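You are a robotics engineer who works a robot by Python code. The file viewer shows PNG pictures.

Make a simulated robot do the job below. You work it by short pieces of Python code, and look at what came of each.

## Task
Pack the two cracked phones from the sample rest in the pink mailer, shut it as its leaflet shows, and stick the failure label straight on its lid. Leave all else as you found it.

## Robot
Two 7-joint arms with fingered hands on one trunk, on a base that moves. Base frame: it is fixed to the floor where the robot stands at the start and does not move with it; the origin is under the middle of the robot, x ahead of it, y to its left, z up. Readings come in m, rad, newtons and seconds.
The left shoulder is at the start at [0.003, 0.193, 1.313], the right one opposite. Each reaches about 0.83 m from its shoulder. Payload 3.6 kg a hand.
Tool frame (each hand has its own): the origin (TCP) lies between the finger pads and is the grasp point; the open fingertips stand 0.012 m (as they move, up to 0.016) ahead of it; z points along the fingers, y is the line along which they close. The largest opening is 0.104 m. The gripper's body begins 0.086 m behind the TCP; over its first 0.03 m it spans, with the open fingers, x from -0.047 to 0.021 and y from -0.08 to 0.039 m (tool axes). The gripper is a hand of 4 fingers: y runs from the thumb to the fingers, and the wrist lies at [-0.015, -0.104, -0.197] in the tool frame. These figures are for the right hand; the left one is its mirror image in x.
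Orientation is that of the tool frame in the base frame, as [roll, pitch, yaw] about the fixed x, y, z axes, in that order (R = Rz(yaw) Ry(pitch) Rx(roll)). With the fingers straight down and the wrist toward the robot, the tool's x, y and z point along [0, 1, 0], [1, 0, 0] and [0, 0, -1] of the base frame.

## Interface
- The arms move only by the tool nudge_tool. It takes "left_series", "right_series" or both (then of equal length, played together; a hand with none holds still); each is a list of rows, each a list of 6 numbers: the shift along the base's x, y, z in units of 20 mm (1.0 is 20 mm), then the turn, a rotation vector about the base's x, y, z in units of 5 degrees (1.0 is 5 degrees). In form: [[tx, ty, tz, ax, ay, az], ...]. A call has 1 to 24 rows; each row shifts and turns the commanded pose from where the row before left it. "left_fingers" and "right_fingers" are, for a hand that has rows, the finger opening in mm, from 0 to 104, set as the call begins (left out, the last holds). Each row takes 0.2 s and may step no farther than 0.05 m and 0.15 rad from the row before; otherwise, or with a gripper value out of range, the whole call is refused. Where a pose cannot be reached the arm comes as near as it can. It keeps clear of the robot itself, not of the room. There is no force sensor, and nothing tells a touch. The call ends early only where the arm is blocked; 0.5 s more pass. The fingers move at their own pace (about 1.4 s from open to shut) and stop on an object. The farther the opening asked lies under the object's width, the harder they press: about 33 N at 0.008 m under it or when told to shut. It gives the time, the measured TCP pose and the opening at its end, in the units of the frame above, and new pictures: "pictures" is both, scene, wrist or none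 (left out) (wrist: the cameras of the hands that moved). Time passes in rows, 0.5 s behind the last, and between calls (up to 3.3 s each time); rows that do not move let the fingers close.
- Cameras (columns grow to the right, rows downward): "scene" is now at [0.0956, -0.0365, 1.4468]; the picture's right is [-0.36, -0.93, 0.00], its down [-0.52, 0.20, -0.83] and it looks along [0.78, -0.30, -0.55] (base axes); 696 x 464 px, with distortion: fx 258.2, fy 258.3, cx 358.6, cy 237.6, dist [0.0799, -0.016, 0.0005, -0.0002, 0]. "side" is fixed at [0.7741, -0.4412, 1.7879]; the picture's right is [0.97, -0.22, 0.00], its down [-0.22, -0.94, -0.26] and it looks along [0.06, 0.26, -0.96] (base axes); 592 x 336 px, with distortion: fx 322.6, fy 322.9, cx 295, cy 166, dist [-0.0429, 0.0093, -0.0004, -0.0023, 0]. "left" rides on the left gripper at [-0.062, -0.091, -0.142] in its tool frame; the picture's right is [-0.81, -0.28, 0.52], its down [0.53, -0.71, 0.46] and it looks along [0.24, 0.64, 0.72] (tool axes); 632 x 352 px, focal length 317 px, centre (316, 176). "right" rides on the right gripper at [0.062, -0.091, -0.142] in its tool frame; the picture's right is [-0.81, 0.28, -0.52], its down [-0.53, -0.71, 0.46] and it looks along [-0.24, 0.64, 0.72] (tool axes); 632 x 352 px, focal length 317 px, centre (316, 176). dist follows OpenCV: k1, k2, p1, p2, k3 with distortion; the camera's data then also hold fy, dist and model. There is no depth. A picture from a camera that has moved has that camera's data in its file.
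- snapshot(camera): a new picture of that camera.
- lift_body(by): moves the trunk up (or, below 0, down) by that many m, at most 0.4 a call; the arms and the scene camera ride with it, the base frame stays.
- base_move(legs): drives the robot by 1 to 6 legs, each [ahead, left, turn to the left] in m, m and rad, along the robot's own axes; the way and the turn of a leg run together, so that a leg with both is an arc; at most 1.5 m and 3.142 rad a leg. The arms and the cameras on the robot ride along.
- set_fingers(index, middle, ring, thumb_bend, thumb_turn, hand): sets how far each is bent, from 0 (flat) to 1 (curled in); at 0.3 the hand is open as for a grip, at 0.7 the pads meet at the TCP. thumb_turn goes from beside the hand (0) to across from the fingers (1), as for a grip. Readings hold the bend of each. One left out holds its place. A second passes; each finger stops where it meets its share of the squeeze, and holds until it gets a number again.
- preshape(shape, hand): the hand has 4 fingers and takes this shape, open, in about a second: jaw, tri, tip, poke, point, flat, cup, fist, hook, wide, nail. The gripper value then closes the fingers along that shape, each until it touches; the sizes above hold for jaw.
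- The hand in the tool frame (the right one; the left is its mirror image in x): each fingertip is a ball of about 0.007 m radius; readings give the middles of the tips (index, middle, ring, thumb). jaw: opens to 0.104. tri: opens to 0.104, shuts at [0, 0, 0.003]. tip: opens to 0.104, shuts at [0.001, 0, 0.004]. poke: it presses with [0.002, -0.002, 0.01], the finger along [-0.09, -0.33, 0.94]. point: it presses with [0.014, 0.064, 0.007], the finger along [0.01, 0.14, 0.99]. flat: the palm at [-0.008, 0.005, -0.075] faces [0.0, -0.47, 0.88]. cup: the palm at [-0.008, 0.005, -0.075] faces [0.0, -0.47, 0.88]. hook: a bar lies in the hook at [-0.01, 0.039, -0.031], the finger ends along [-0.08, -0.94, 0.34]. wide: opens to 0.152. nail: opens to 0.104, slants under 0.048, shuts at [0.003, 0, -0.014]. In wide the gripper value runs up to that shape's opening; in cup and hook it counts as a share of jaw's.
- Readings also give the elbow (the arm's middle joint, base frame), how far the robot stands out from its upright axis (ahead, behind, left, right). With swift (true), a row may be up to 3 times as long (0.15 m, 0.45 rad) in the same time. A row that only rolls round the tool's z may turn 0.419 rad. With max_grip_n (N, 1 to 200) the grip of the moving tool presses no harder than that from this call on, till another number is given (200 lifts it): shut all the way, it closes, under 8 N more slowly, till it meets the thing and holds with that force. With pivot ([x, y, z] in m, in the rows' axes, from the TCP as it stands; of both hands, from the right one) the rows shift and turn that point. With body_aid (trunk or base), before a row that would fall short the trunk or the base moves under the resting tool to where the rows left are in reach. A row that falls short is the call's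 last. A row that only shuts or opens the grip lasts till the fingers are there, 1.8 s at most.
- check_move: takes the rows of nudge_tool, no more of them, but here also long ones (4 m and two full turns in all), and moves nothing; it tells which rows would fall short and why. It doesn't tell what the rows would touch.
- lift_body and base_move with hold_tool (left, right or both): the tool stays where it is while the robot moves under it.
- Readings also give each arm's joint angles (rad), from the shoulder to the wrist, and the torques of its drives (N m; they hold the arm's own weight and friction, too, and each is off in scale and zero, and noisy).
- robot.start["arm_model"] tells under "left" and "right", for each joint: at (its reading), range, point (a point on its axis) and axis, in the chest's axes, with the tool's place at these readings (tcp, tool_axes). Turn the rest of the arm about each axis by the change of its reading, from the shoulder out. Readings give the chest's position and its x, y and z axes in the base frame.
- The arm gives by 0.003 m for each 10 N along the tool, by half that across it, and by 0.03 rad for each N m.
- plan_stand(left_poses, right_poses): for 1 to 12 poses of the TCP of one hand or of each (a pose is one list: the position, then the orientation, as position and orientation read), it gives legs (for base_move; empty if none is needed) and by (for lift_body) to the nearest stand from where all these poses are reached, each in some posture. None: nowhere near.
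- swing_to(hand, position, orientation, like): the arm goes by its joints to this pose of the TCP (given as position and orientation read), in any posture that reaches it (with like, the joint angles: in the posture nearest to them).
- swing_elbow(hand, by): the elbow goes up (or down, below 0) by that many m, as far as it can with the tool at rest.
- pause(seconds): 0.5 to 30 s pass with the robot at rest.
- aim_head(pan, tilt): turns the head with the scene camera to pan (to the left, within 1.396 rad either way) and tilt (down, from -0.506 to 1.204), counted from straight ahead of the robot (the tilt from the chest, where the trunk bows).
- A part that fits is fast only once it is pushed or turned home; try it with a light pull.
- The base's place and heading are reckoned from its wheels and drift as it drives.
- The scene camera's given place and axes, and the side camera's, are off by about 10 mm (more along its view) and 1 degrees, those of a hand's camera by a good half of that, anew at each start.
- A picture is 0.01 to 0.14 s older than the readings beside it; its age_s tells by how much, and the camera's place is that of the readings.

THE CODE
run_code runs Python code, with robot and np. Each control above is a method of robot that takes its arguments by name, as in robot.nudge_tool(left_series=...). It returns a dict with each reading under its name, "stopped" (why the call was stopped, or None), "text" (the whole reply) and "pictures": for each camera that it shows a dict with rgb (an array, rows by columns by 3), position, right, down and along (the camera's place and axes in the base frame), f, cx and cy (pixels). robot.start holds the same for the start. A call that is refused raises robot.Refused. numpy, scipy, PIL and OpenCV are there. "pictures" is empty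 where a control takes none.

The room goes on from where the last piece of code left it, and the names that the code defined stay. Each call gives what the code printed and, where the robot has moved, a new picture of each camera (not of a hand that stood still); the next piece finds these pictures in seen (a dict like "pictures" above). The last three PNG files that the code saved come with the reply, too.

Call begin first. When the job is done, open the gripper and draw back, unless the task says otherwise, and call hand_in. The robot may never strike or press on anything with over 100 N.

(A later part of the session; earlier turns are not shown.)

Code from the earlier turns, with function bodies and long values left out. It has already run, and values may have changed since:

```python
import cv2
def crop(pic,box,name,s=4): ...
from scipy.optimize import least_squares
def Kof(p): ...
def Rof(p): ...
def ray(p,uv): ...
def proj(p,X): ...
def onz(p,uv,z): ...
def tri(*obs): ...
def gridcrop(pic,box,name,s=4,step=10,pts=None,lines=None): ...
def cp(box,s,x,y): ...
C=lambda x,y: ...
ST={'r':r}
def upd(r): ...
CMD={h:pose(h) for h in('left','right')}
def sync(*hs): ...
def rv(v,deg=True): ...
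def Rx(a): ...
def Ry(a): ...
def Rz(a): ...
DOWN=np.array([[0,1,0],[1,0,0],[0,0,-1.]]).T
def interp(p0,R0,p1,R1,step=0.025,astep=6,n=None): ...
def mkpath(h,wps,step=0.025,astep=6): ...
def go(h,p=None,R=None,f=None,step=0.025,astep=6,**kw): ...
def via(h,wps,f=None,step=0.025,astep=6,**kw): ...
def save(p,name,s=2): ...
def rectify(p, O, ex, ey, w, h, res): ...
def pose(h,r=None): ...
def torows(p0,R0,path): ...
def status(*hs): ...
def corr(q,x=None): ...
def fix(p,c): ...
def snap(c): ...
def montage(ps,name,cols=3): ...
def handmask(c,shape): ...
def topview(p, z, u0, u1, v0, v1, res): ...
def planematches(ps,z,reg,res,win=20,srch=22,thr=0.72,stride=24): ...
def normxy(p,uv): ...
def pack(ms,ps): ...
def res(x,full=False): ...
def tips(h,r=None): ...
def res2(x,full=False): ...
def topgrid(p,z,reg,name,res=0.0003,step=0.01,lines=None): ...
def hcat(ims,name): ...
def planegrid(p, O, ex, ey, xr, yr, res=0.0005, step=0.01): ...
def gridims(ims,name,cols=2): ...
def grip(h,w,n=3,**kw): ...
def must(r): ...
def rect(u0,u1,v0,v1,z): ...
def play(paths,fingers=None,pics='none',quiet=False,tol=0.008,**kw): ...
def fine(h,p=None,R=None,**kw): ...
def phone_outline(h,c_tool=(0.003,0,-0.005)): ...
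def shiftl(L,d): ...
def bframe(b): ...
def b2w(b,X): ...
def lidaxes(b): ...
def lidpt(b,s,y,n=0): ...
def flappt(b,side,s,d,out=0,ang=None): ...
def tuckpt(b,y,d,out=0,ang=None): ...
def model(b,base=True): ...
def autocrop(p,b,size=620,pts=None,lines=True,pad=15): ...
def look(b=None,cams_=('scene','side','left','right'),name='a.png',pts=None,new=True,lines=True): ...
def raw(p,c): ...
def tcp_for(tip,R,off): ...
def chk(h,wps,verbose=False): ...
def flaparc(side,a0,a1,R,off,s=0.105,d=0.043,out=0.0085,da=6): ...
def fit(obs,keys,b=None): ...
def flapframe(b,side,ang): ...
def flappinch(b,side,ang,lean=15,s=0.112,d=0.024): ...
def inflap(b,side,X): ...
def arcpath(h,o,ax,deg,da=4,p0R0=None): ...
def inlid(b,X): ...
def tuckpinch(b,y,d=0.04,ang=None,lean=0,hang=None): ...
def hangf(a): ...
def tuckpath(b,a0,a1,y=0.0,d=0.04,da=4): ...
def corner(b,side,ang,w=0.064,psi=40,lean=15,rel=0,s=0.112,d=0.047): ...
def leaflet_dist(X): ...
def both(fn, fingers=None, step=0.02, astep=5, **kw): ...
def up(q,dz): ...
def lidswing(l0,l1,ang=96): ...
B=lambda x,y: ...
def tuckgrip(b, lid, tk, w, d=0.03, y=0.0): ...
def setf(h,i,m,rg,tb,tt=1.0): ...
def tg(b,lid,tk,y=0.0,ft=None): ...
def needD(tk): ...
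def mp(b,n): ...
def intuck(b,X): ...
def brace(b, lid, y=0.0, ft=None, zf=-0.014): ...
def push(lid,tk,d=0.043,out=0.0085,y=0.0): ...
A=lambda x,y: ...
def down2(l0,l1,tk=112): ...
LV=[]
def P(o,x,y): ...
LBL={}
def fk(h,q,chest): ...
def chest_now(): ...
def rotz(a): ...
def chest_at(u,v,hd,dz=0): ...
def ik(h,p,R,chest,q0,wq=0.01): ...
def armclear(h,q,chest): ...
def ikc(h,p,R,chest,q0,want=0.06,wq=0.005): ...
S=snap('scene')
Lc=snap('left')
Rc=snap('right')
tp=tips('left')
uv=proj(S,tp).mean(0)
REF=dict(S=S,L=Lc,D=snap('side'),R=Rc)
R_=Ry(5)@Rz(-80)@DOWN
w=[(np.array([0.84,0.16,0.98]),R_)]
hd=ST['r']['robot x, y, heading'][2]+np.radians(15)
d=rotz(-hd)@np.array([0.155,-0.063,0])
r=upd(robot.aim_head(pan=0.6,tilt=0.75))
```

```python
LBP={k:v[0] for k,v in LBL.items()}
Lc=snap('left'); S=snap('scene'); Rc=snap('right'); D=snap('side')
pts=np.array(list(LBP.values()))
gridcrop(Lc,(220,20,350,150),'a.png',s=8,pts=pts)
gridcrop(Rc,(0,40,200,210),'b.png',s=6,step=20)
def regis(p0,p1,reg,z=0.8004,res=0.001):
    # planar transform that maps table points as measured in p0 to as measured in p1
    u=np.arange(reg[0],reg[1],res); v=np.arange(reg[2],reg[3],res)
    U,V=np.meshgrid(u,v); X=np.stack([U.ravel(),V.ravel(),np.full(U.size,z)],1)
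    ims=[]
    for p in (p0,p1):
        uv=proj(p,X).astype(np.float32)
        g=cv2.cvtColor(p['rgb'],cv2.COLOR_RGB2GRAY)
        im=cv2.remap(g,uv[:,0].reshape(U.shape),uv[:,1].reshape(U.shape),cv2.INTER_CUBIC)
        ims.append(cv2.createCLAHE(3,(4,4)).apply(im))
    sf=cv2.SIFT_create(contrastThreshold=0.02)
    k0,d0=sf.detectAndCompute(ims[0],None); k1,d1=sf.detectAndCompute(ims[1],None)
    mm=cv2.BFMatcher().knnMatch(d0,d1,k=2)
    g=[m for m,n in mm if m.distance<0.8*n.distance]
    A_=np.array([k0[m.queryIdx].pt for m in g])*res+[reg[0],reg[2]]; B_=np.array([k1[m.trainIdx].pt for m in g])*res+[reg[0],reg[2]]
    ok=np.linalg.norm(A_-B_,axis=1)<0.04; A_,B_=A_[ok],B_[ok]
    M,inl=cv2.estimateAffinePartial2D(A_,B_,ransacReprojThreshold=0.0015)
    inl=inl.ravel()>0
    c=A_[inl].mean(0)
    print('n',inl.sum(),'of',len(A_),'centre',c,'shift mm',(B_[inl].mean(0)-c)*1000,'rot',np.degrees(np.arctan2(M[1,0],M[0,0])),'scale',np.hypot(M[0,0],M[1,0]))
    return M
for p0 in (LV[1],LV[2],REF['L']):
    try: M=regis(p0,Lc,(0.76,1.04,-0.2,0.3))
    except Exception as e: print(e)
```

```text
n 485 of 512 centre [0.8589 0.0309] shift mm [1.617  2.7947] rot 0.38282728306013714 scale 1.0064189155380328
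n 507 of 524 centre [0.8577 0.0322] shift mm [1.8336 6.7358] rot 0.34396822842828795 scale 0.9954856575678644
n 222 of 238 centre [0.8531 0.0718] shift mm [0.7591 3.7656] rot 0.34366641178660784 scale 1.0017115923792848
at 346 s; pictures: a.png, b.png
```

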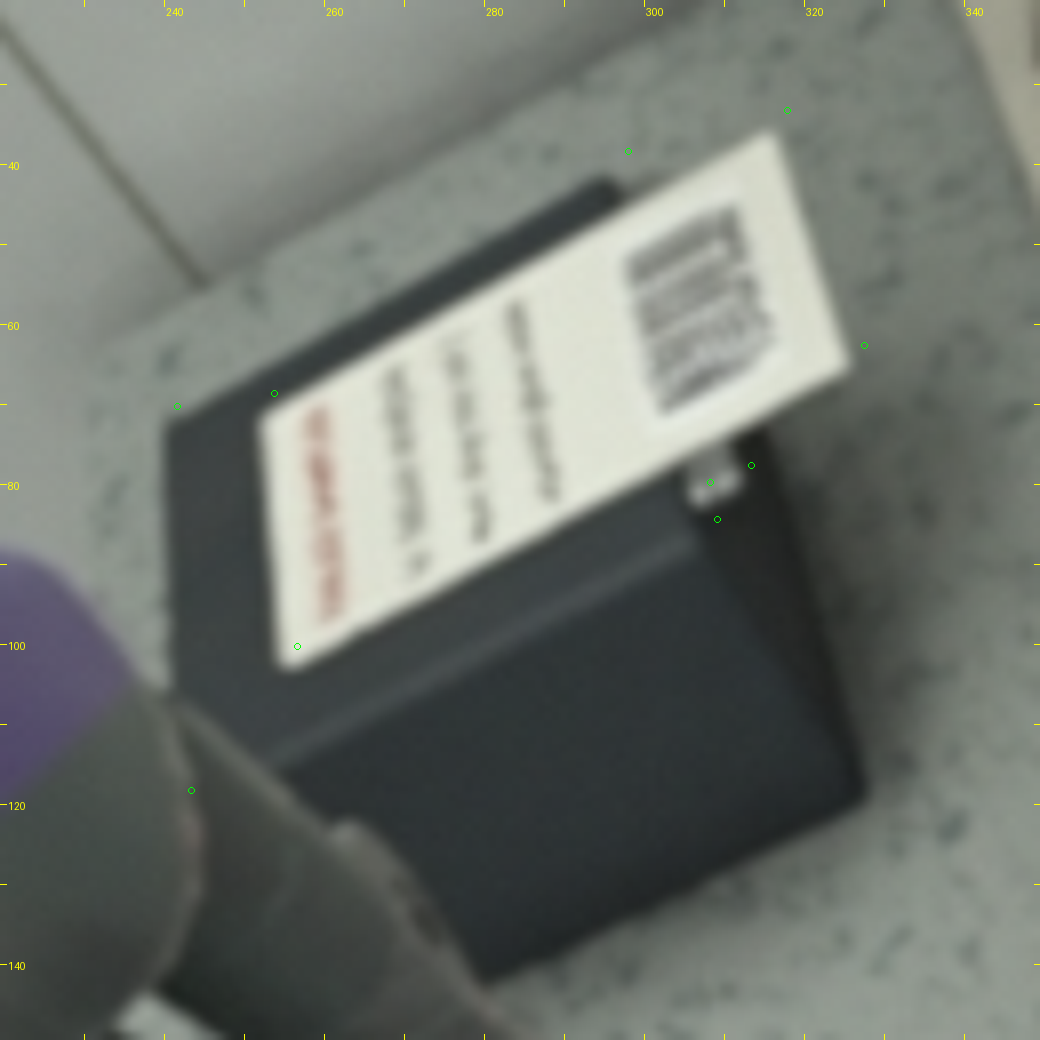

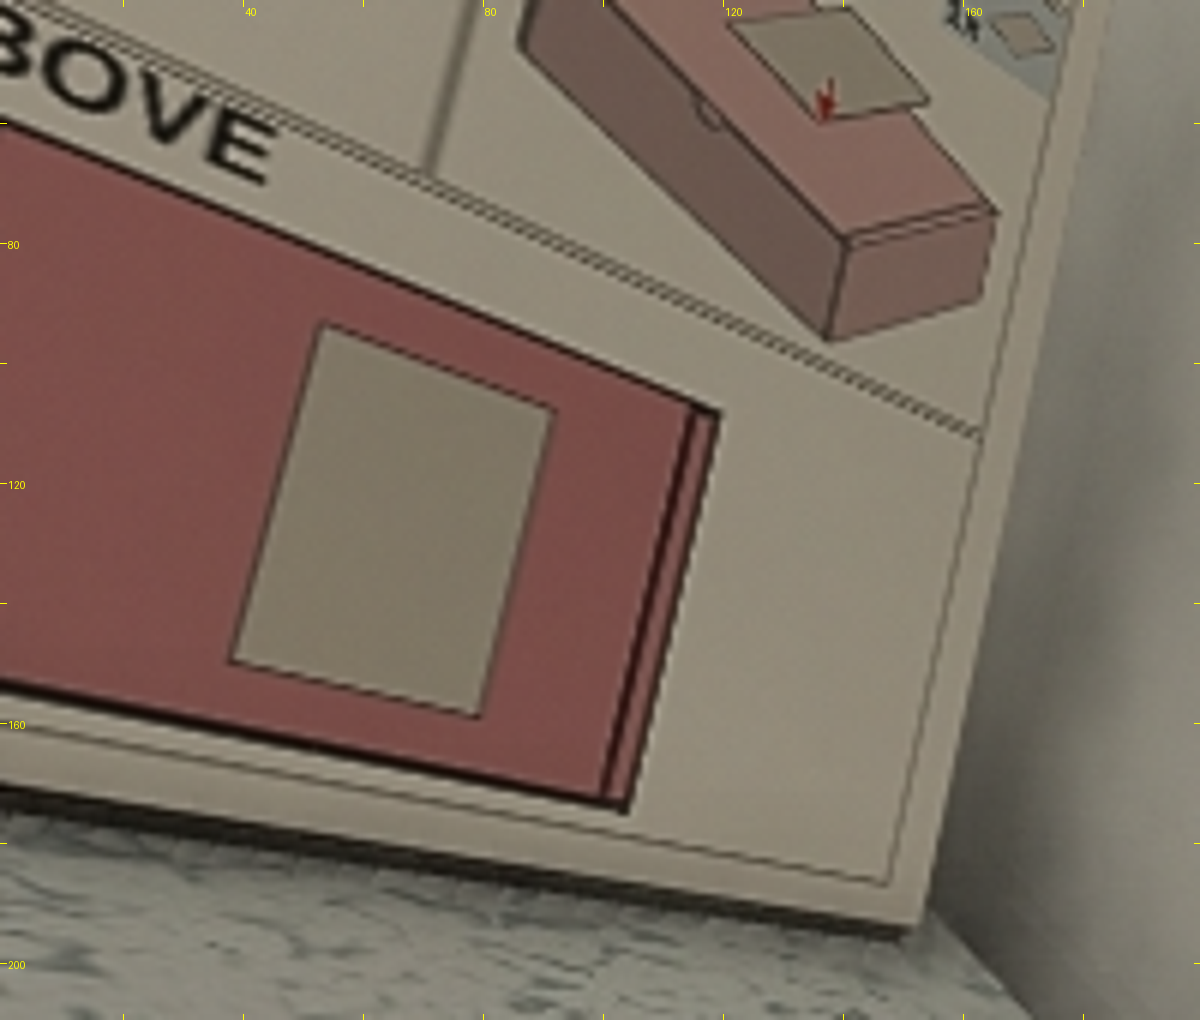

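```python
p,R=CMD['right'] if isinstance(CMD['right'],(tuple,list)) else pose('right')
w=[(p+np.array([0.03,0.06,0.0]),Rz(18)@R)]
if chk('right',w,True): must(via('right',w))
Rc=snap('right'); LEAF=Rc
gridcrop(Rc,(0,0,330,260),'b.png',s=4,step=20)
RG=Ry(12)@Rz(-88.4)@DOWN
print(RG)
def clr(h='left'):
    return np.round(armclear(h,ST['r'][h+'_joint angles'],chest_now()),3)
w=[(np.array([0.86,0.0,0.98]),RG)]
print(chk('left',w+[(np.array([0.85,-0.159,0.97]),RG),(np.array([0.84,-0.159,0.877]),RG)],True))
must(via('left',w,f=100)); print(clr())
```

```text
every row is in reach
right fingertips at the last pose, as now bent (base frame): [[0.344, -0.324, 0.91], [0.31, -0.303, 0.942], [0.293, -0.308, 0.945], [0.324, -0.296, 0.937]]
right p [ 0.4114 -0.2246  0.9112] err mm [ 0.1  1.2 -0.6] deg [ 0.2  0.  -0.2] w 0.0 elb [ 0.001 -0.233  1.123] q [-0.05  1.24 -0.92  2.4  -1.42 -1.04  1.98]
[[ 0.9778  0.0273 -0.2079]
 [ 0.0279 -0.9996  0.    ]
 [-0.2078 -0.0058 -0.9781]]
every row is in reach
left fingertips at the last pose, as now bent (base frame): [[0.758, -0.415, 0.873], [0.789, -0.372, 0.921], [0.806, -0.373, 0.926], [0.78, -0.326, 0.874]]
True
left p [ 0.8593 -0.0008  0.9791] err mm [-0.7 -0.8 -0.9] deg [0.2 0.  0.1] w 0.095 elb [0.766 0.35  1.142] q [ 0.94  1.17 -0.54  1.72  1.68 -1.18 -0.39]
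[0.263 0.221 0.17  0.145 0.168 0.24  0.242 0.096 0.134]
at 349 s; pictures: scene, right, left, side, b.png
```

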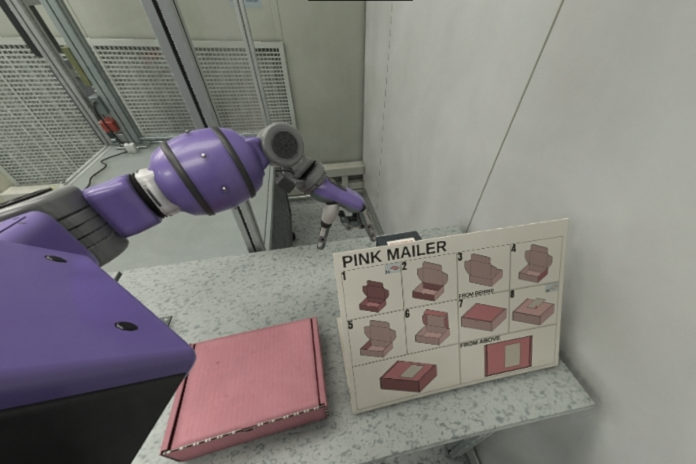

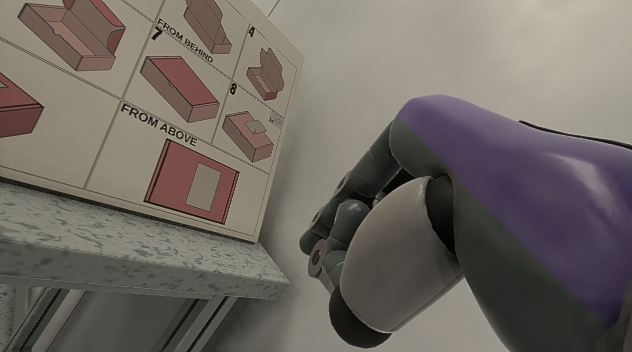

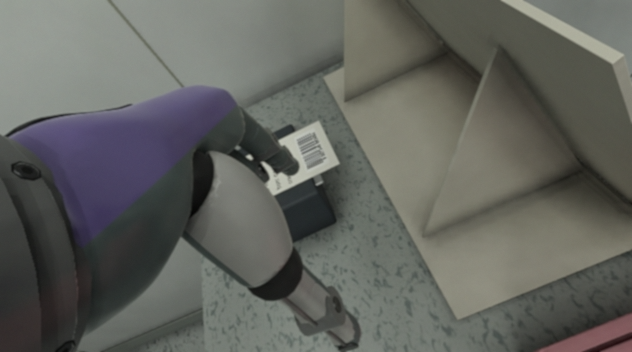

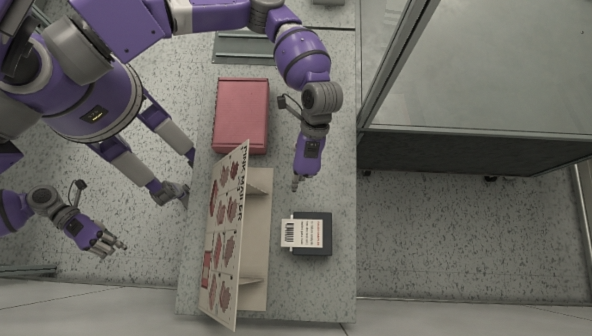

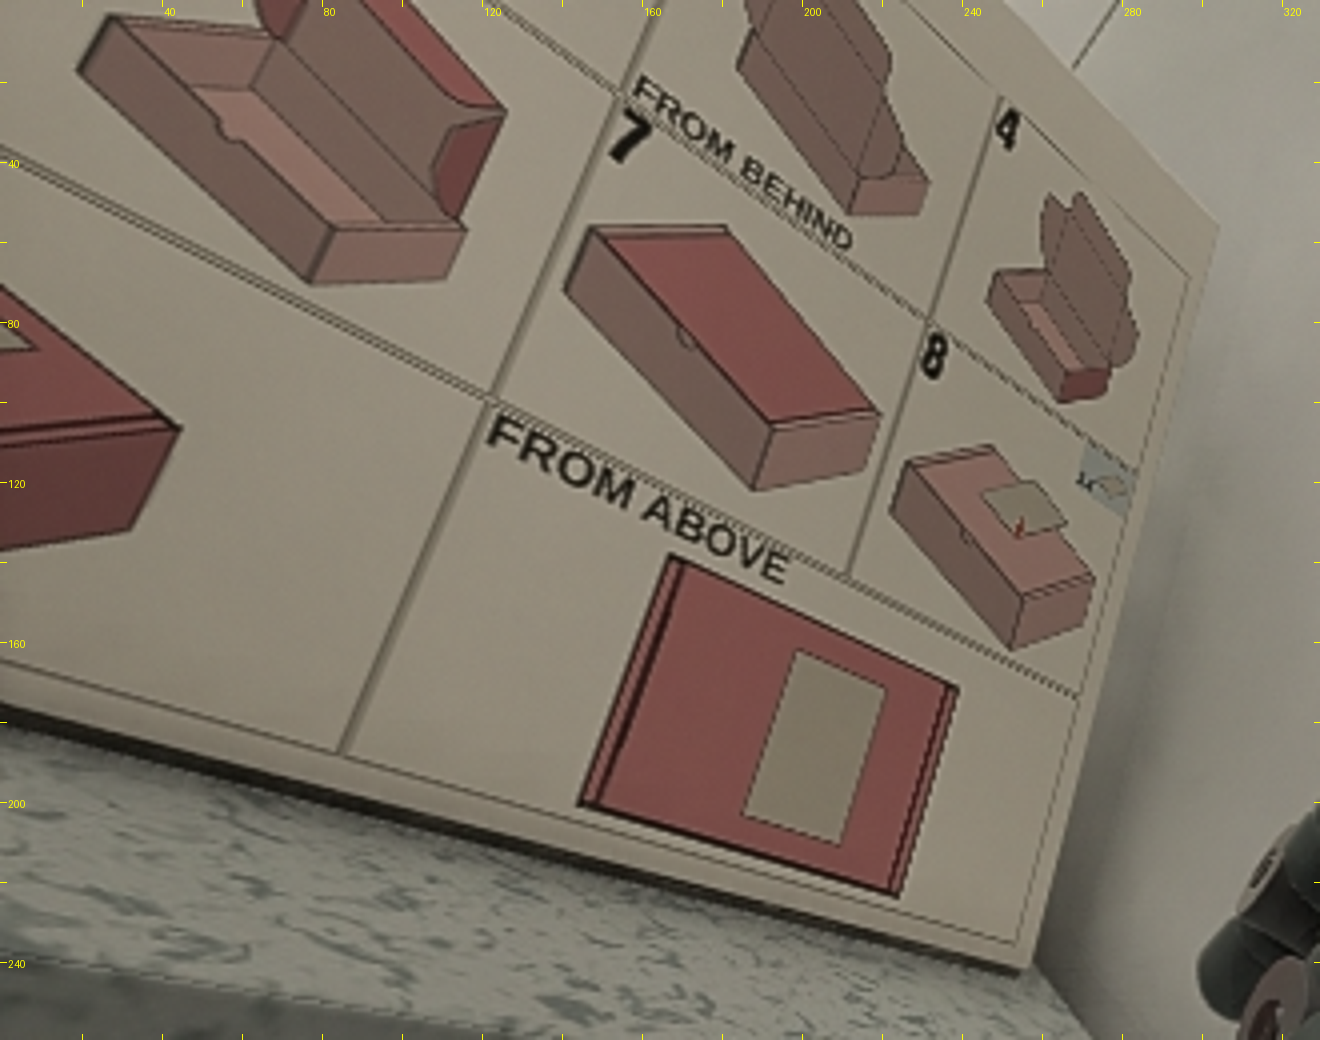

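```python
src=np.float32([(669,553),(959,688),(898,897),(578,805)]); dst=np.float32([(0.1185,0),(-0.1185,0),(-0.1185,0.1615),(0.1185,0.1615)])
H=cv2.getPerspectiveTransform(src,dst)
lb=cv2.perspectiveTransform(np.float32([[(796,650),(886,689),(840,845),(743,814)]]),H)[0]; print(lb,lb.mean(0))
L1=snap('left')
r=upd(robot.swing_elbow(hand='left',by=0.12)); status(); print(clr())
must(via('left',[(np.array([0.855,-0.08,0.975]),RG)])); print(clr())
L2=snap('left')
must(via('left',[(np.array([0.85,-0.158,0.96]),RG)])); print(clr())
L3=snap('left')
```

```text
[[ 0.0179  0.0238]
 [-0.0577  0.0235]
 [-0.0591  0.1384]
 [ 0.0174  0.138 ]] [-0.0204  0.0809]
left p [ 0.8592 -0.0009  0.9796] err mm [-0.8 -0.9 -0.4] deg [ 0.1 -0.2  0.2] w 0.095 elb [0.786 0.35  1.255] q [ 2.24  1.29 -2.16  1.73  2.14 -0.76 -0.57]
right p [ 0.4117 -0.2247  0.9115] err mm [ 0.3  1.  -0.3] deg [ 0.2  0.  -0.2] w 0.0 elb [ 0.001 -0.235  1.122] q [-0.05  1.25 -0.91  2.41 -1.41 -1.04  1.98]
[0.306 0.259 0.2   0.165 0.167 0.263 0.276 0.095 0.133]
left p [ 0.8546 -0.0829  0.9744] err mm [-0.4 -2.9 -0.6] deg [ 0.2 -0.1  0.2] w 0.095 elb [0.808 0.276 1.259] q [ 2.14  1.05 -2.1   1.61  2.16 -0.68 -0.47]
[0.255 0.21  0.156 0.128 0.149 0.234 0.234 0.076 0.123]
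left p [ 0.8478 -0.1585  0.9595] err mm [-2.2 -0.5 -0.5] deg [ 0.3 -0.1  0.1] w 0.095 elb [0.812 0.199 1.252] q [ 2.05  0.81 -2.06  1.42  2.21 -0.63 -0.44]
[0.199 0.161 0.121 0.109 0.138 0.207 0.191 0.064 0.113]
at 354 s; pictures: scene, left, side
```

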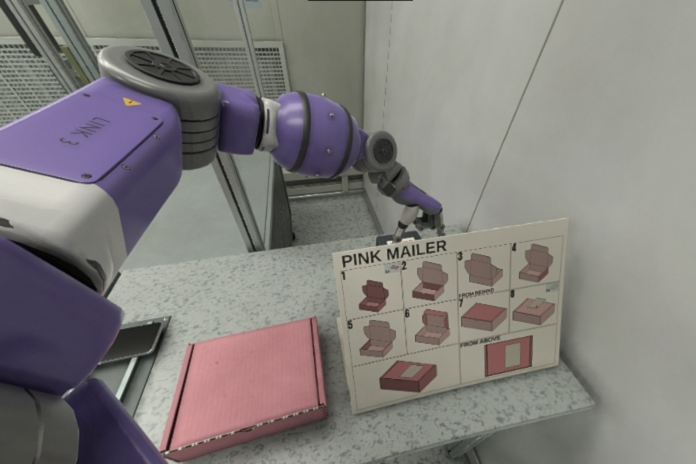

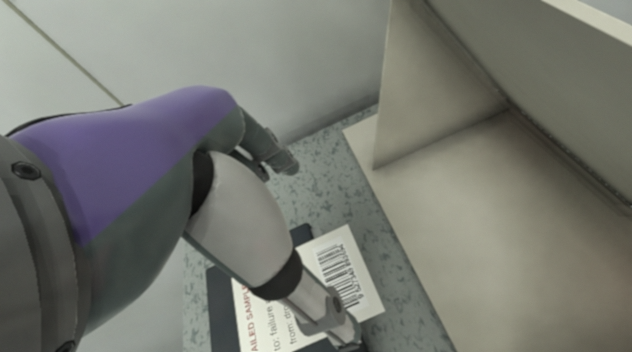

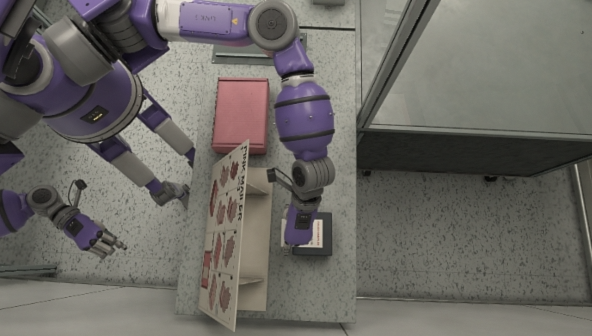

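```python
OFF=np.array([0.0028,0.004,0])
def subcorner(p,X,win=4):
    g=cv2.cvtColor(p['rgb'],cv2.COLOR_RGB2GRAY).astype(np.float32)
    uv=np.float32(proj(p,np.array([X]))).reshape(-1,1,2).copy()
    return cv2.cornerSubPix(g,uv,(win,win),(-1,-1),(3,50,0.01)).ravel()
ims=[]
for p in (L1,L2,L3):
    pts=np.array([LBP[k]+OFF for k in ('FL','FR','barL','barFL')])
    uv=proj(p,pts[:2]).mean(0)
    x0_,y0_=int(uv[0]-60),int(min(uv[1]-60,352-120))
    print(x0_,y0_)
    ims.append((p,(x0_,y0_,x0_+110,y0_+120),pts))
for (p,b,pts),nm in zip(ims,('a.png','b.png','c.png')):
    gridcrop(p,b,nm,s=8,pts=pts)
```

```text
270 83
287 136
309 206
at 354 s; pictures: a.png, b.png, c.png
```

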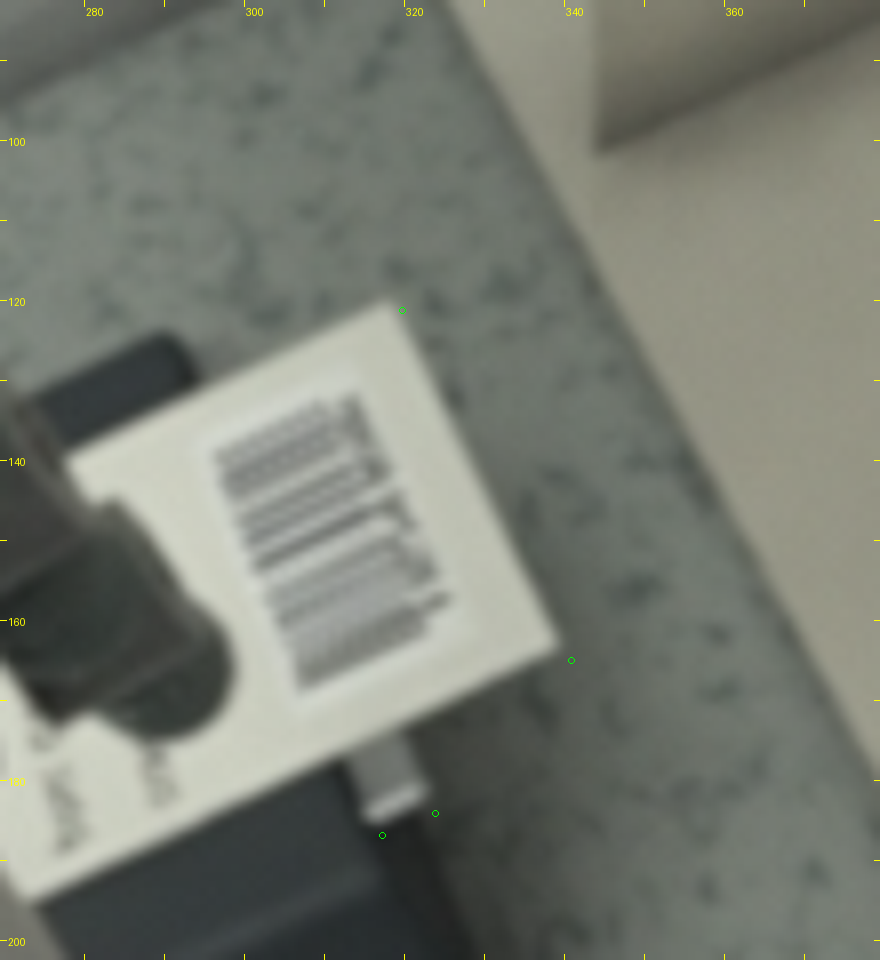

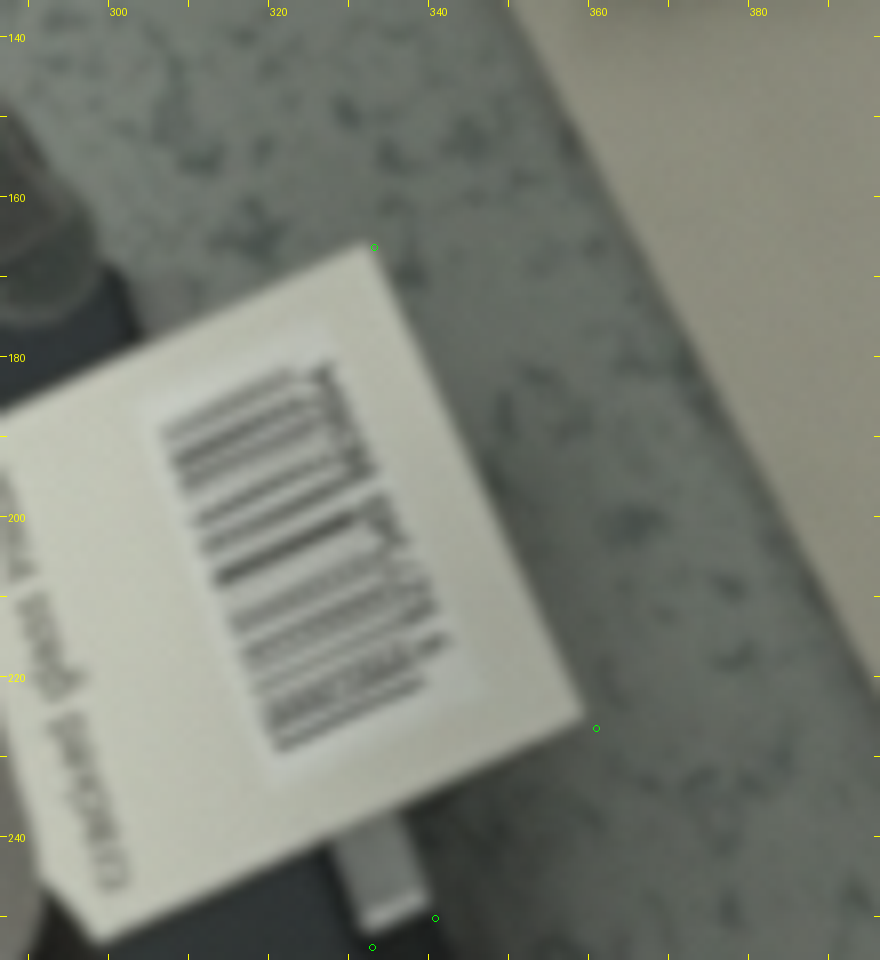

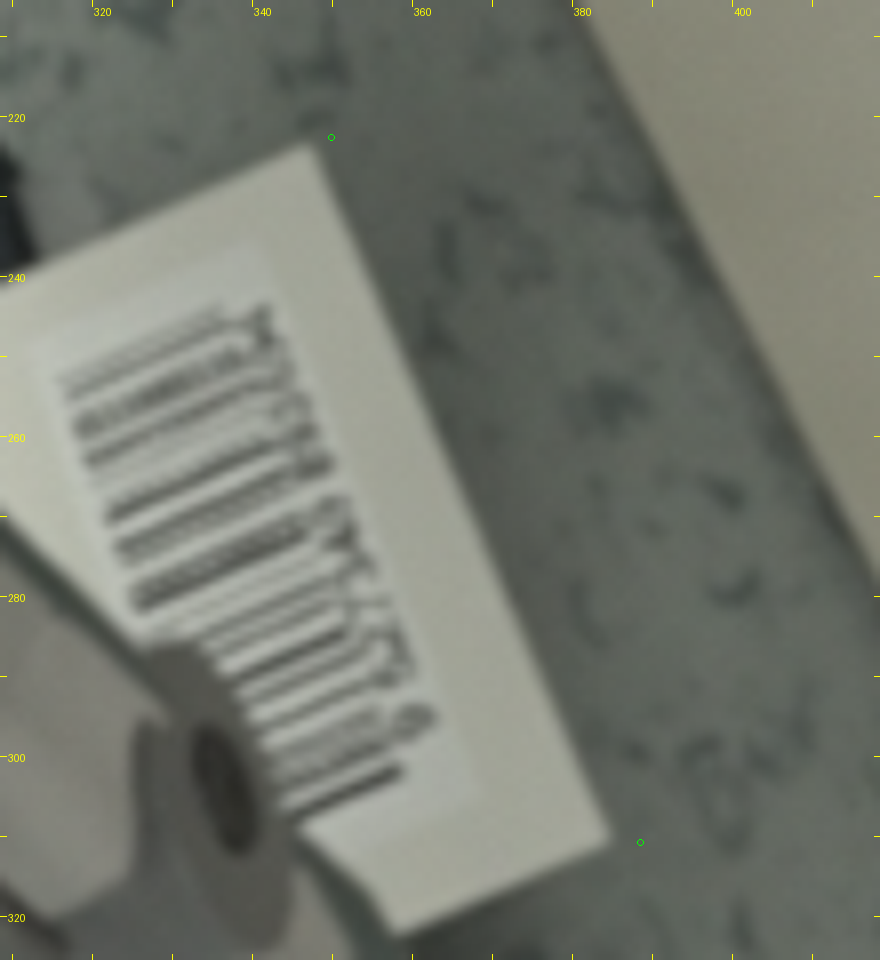

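```python
oo=[((270,83),8),((287,136),8),((309,206),8)]
def T3(pp,ps=(L1,L2,L3)): return tri(*[(p,cp(o[0],o[1],*x)) for p,o,x in zip(ps,oo,pp) if x is not None])
FRc=T3([(392,297),(366,238),(312,140)]); FLc=T3([(562,648),(586,716),(613,838)])
barF=T3([(430,795),(430,903),None]); print(FRc,FLc,barF,sep='\n')
FR_,FL_=FRc[0],FLc[0]
print(np.linalg.norm(FR_-FL_), np.degrees(np.arctan2(*(FL_-FR_)[[1,0]]))-90)
mid=(FR_+FL_)/2
must(via('left',[(np.array([mid[0]+0.0115,mid[1],0.908]),RG)],step=0.015)); print(clr()); print(tips('left'))
L4=snap('left'); D=snap('side')
gridcrop(L4,(230,110,450,352),'a.png',s=4,pts=np.r_[[FR_,FL_,barF[0]],tips('left')[[0,3]]])
```

```text
(array([ 0.8316, -0.1952,  0.8821]), [array([-0.2,  0.1]), array([-0.5,  0.2]), array([ 0.9, -0.3])])
(array([ 0.8297, -0.1217,  0.8791]), [array([-0.4,  0.1]), array([-0.5,  0.2]), array([ 1.3, -0.4])])
(array([ 0.8527, -0.1089,  0.8781]), [array([-0.,  0.]), array([ 0., -0.])])
0.0736437025562303 1.5442119094880695
left p [ 0.8413 -0.1589  0.9078] err mm [-0.9 -0.4 -0.2] deg [ 0.2 -0.1  0.1] w 0.095 elb [0.815 0.195 1.224] q [ 1.92  0.78 -2.05  1.37  2.21 -0.55 -0.5 ]
[0.172 0.13  0.088 0.078 0.111 0.194 0.17  0.042 0.1  ]
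[[ 0.8419 -0.214   0.9043]
 [ 0.8594 -0.155   0.9519]
 [ 0.8764 -0.1515  0.956 ]
 [ 0.8395 -0.1008  0.9062]]
at 355 s; pictures: scene, left, side, a.png
```

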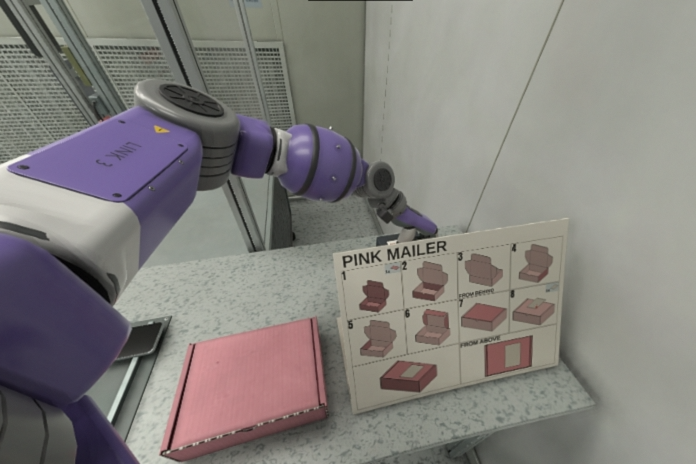

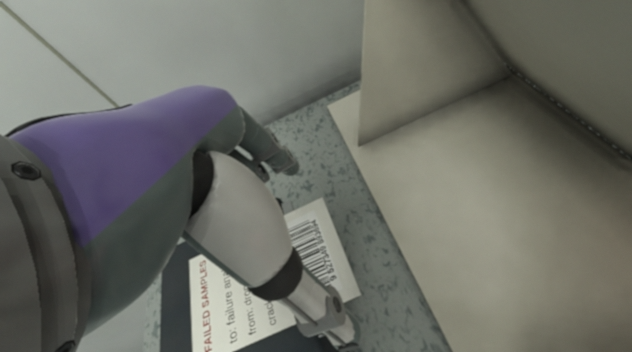

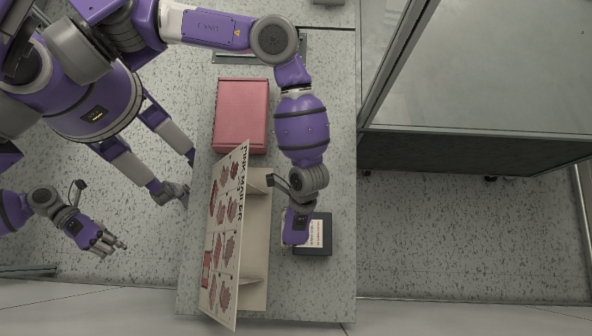

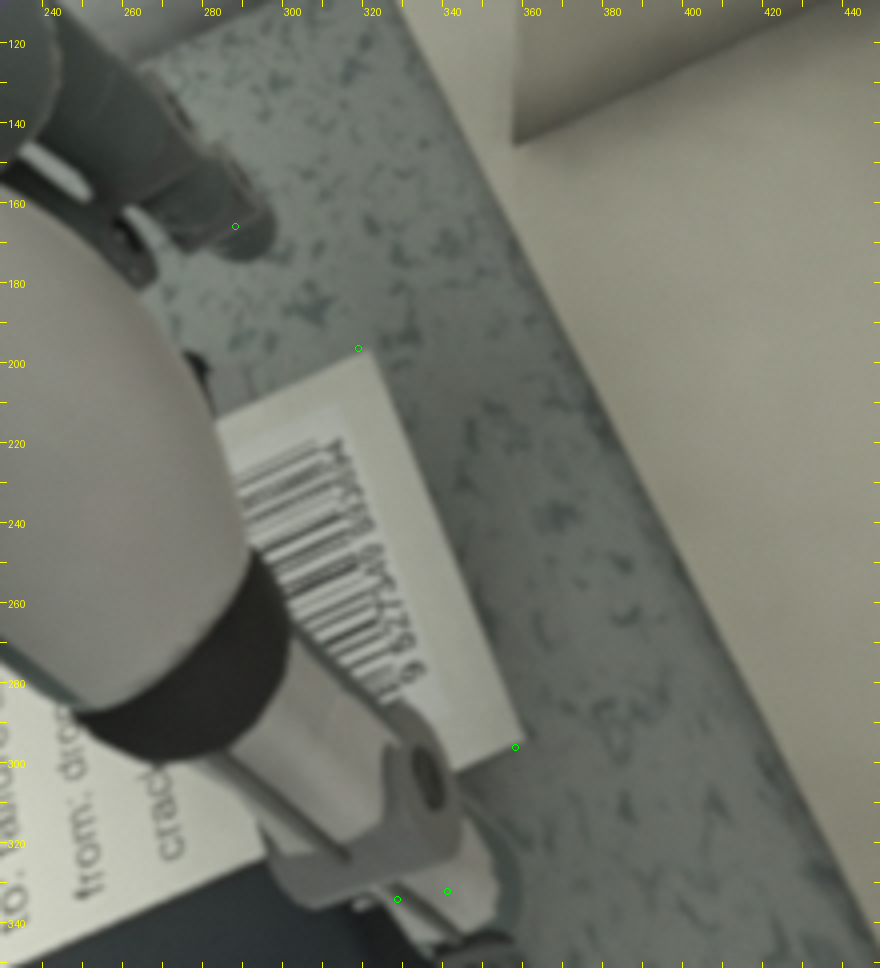

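```python
gridcrop(L4,(170,180,380,352),'a.png',s=6)
LW,LLn=0.076,0.1145
def lblpts(x):
    # x: front-edge centre (3), yaw, pitch, roll (deg)
    Rr=Rz(x[3])@Ry(x[4])@Rx(x[5])
    return {k:np.array(x[:3])+Rr@np.array(v) for k,v in dict(FL=(0,LW/2,0),FR=(0,-LW/2,0),BL=(LLn,LW/2,0),BR=(LLn,-LW/2,0)).items()}
def fitlbl(obs,x0,free=(0,1,2,3)):
    x0=np.array(x0,float); free=list(free)
    def f(y):
        x=x0.copy(); x[free]=y; Pn=lblpts(x)
        return np.concatenate([np.ravel(proj(p,np.array([Pn[k]])))-np.array(uv) for p,k,uv in obs])
    s=least_squares(f,x0[free]); x=x0.copy(); x[free]=s.x
    return x,np.round(s.fun,1)
x0=[0.83,-0.158,0.877,1.5,0,0]
print(fitlbl([(L4,'FR',(322.3,196.5)),(L4,'FL',(361,294.5)),(L4,'BR',(189.5,260))],x0))
print(fitlbl([(L4,'FR',(322.3,196.5)),(L4,'FL',(361,294.5))],x0,free=(0,1,2,3)))
print(fitlbl([(L3,'FR',cp(*oo[2],312,140)),(L3,'FL',cp(*oo[2],613,838))],x0))
print(fitlbl([(L2,'FR',cp(*oo[1],366,238)),(L2,'FL',cp(*oo[1],586,716))],x0))
o_=((220,20),8)
print(fitlbl([(Lc,'FR',cp(*o_,775,128)),(Lc,'FL',cp(*o_,855,368)),(Lc,'BR',cp(*o_,256,416)),(Lc,'BL',cp(*o_,280,672))],x0))
for p in (L2,L3,L4):
    try: M=regis(L1,p,(0.79,0.95,-0.4,-0.05))
    except Exception as e: print(e)
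```

```text
(array([ 0.8295, -0.1618,  0.8738,  1.5388,  0.    ,  0.    ]), array([ 0.2,  0.4,  0. , -0.2, -0.2, -0.1]))
(array([ 0.8294, -0.1613,  0.875 ,  1.5465,  0.    ,  0.    ]), array([ 0.,  0., -0.,  0.]))
(array([ 0.8318, -0.1602,  0.877 ,  1.5844,  0.    ,  0.    ]), array([ 0., -0., -0.,  0.]))
(array([ 0.8302, -0.1595,  0.8793,  1.5848,  0.    ,  0.    ]), array([-0.,  0.,  0.,  0.]))
(array([ 0.8289, -0.1535,  0.8806,  1.3804,  0.    ,  0.    ]), array([ 0.3, -0.2, -0.4, -0.3,  0.5,  0.5, -0.3,  0.1]))
n 130 of 163 centre [ 0.8258 -0.1708] shift mm [-0.2301  1.5615] rot -0.11034191985054333 scale 0.9948255231730329
n 50 of 54 centre [ 0.8225 -0.2573] shift mm [1.3027 2.9362] rot 0.021121672178755366 scale 0.9965600355014783
n 39 of 44 centre [ 0.8135 -0.2327] shift mm [-1.4565  2.8902] rot -0.060945816817967714 scale 0.9893988645259348
at 355 s; pictures: a.png
```

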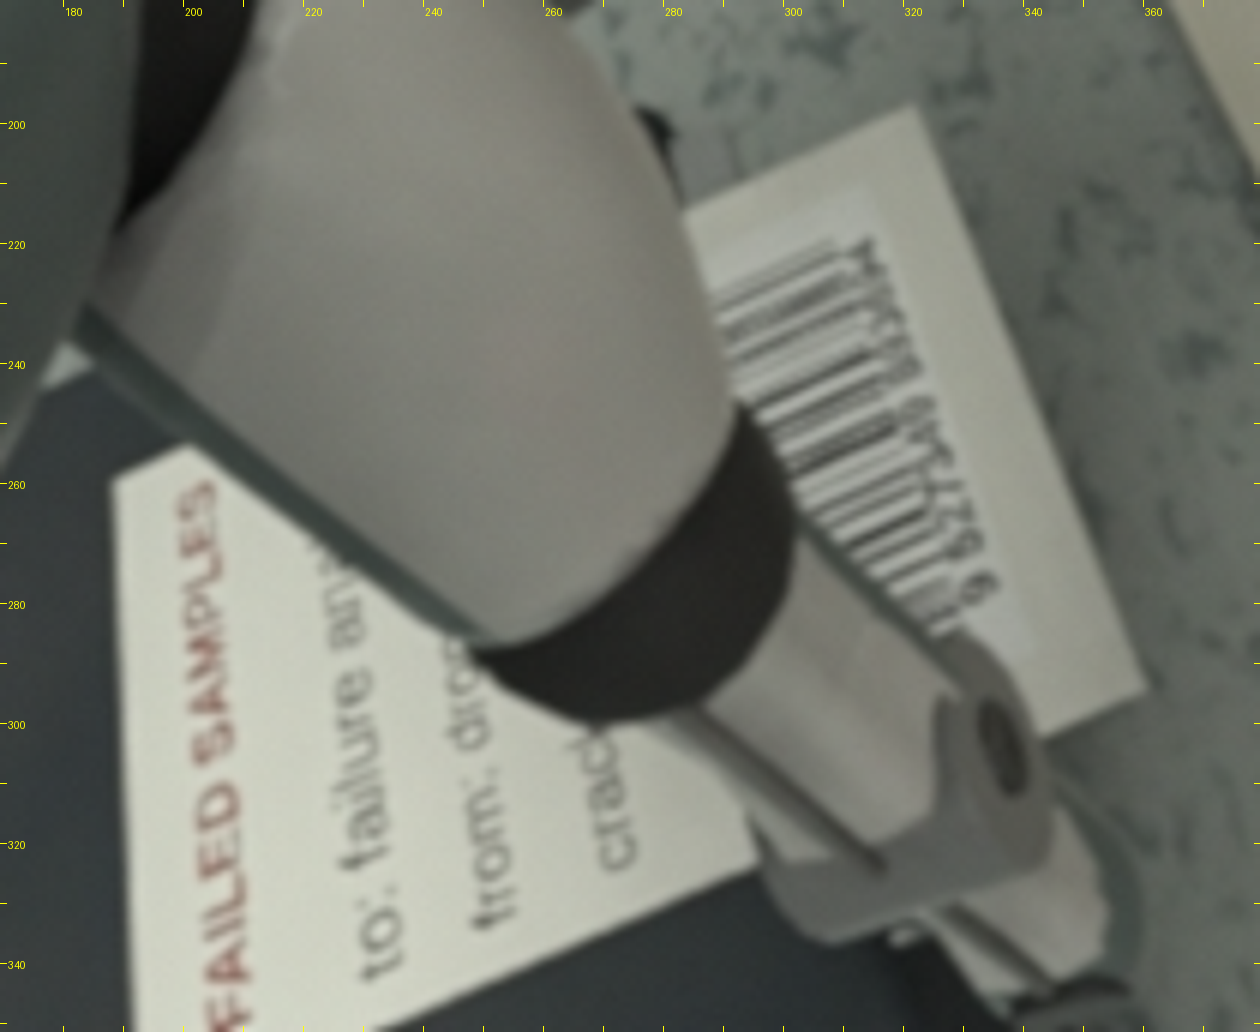

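```python
must(via('left',[(np.array([0.841,-0.161,0.89]),RG),(np.array([0.841,-0.161,0.8755]),RG)],step=0.006)); print(clr()); print(tips('left'))
L5=snap('left')
X5=np.array([0.8295,-0.1615,0.875,1.55,0,0])
gridcrop(L5,(150,110,420,352),'a.png',s=4,pts=np.r_[list(lblpts(X5).values()),tips('left')[[0,3]]])
```

```text
left p [ 0.8405 -0.1623  0.8748] err mm [-0.5 -1.3 -0.7] deg [ 0.2 -0.1  0.1] w 0.095 elb [0.81  0.184 1.208] q [ 1.83  0.74 -2.01  1.31  2.22 -0.52 -0.55]
[0.15  0.108 0.068 0.064 0.107 0.184 0.154 0.051 0.105]
[[ 0.8412 -0.2175  0.8713]
 [ 0.8587 -0.1584  0.9189]
 [ 0.8757 -0.1549  0.923 ]
 [ 0.8387 -0.1042  0.8732]]
at 357 s; pictures: scene, left, side, a.png
```

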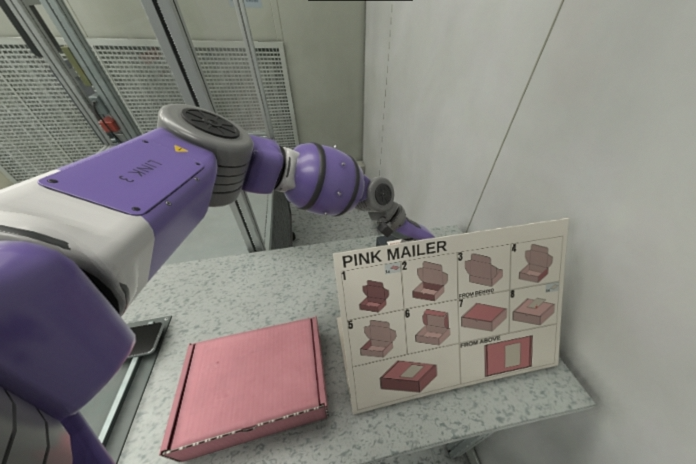

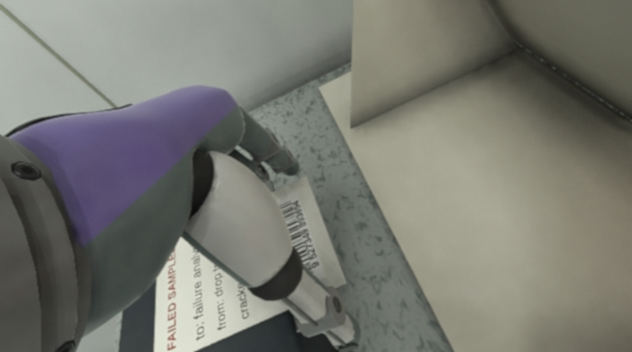

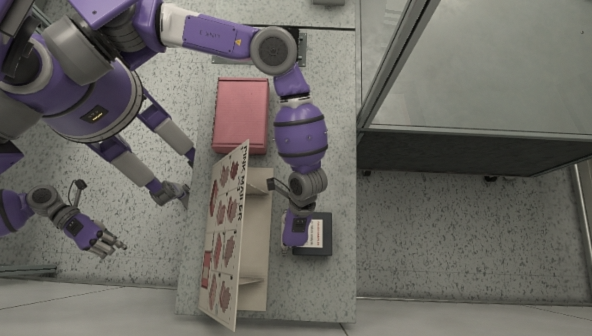

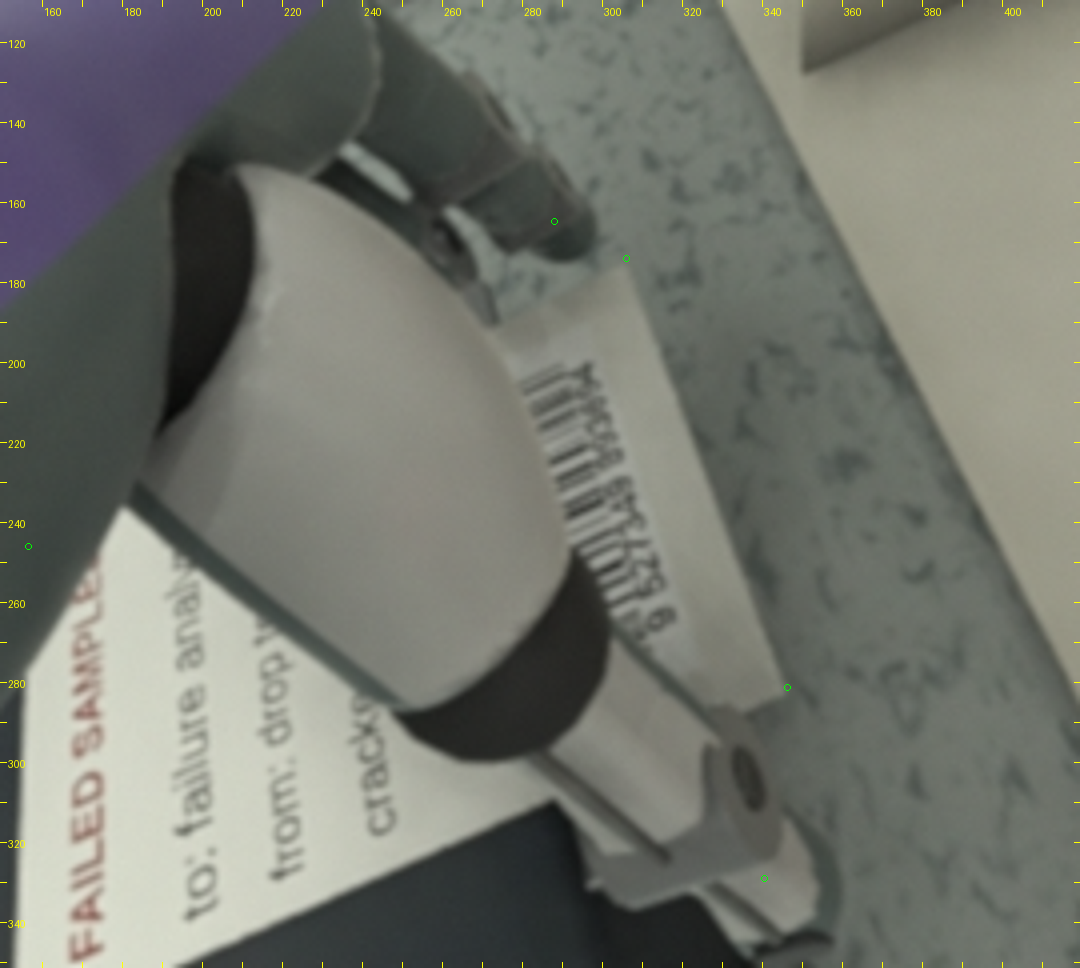

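```python
must(via('left',[(np.array([0.841,-0.1605,0.874]),RG)],step=0.006))
grip('left',68,6,max_grip_n=4)
r=ST['r']; print(r['left_bend'],r['left_fingertips'],r['left_grip_width']); print(tips('left'))
L6=snap('left')
gridcrop(L6,(150,110,420,352),'a.png',s=4,pts=np.r_[list(lblpts(X5).values()),tips('left')[[0,3]]])
```

```text
left p [ 0.8415 -0.1605  0.8752] err mm [0.5 0.  1.2] deg [ 0.2 -0.1  0.1] w 0.095 elb [0.806 0.182 1.204] q [ 1.83  0.75 -2.    1.31  2.22 -0.52 -0.55]
[0.43, 0.95, 0.97, 0.46, 1.0] [[0.0006, 0.042, 0.0042], [0.0096, -0.0029, -0.0505], [0.0251, -0.0057, -0.0594], [0.0002, -0.0381, 0.0027]] 0.0658
[[ 0.8426 -0.2024  0.8701]
 [ 0.8614 -0.1573  0.9222]
 [ 0.8783 -0.1541  0.9277]
 [ 0.8402 -0.1223  0.8723]]
at 360 s; pictures: scene, left, side, a.png
```

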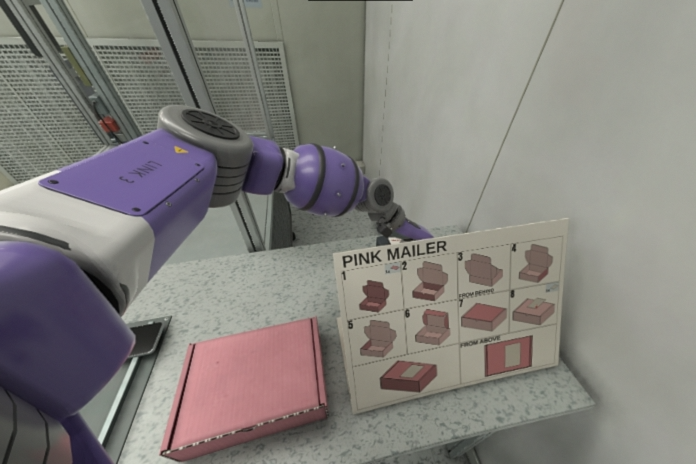

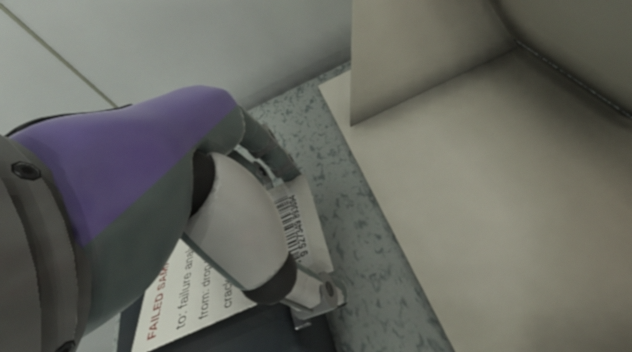

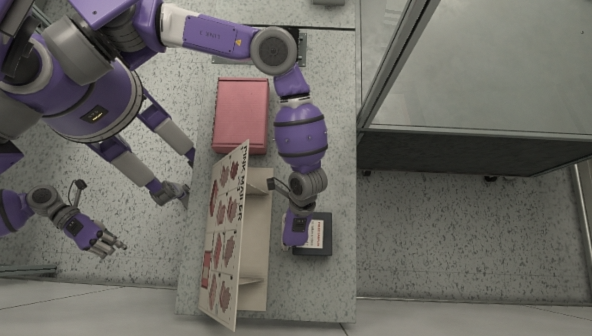

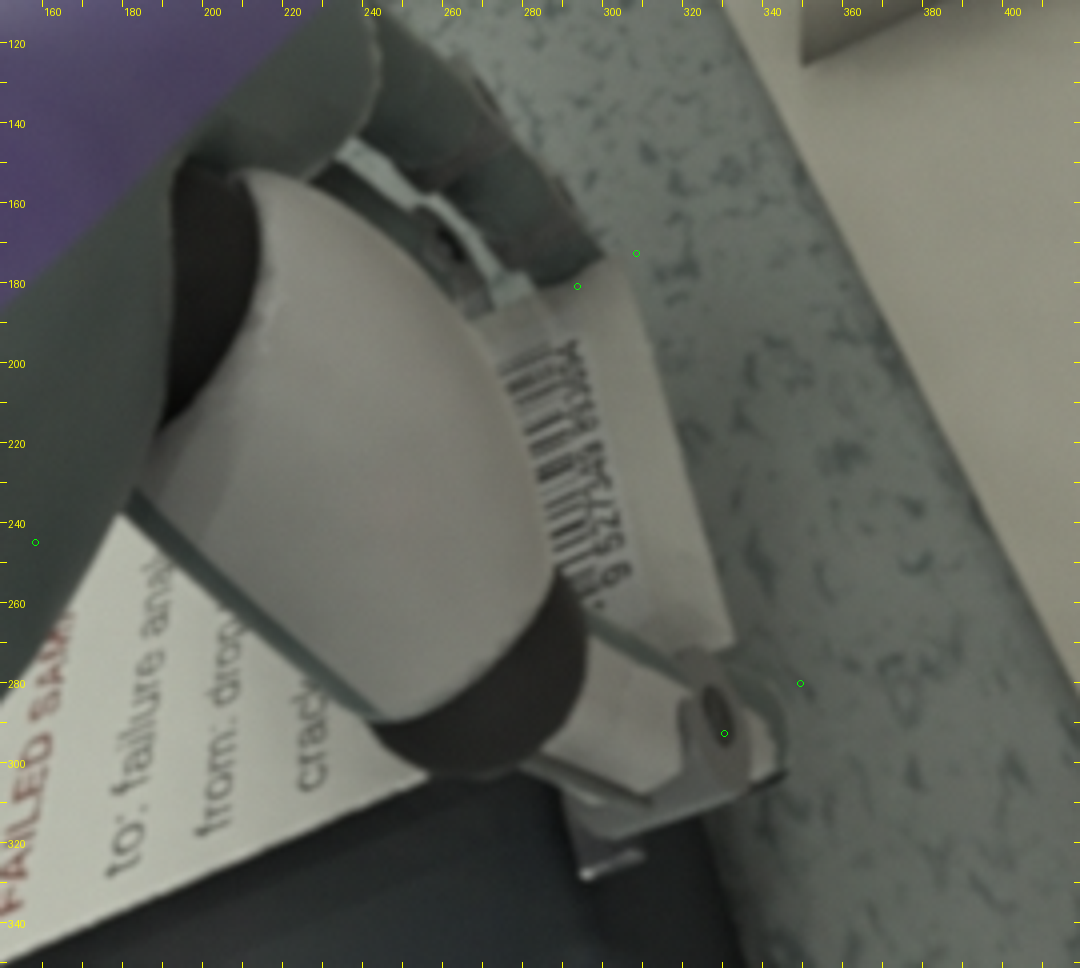

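```python
gridcrop(L6,(110,150,360,352),'a.png',s=6)
D6=snap('side'); gridcrop(D6,(268,200,348,265),'b.png',s=14,step=5)
gridcrop(L5,(110,150,360,352),'c.png',s=6)
```

```text
at 360 s; pictures: a.png, b.png, c.png
```

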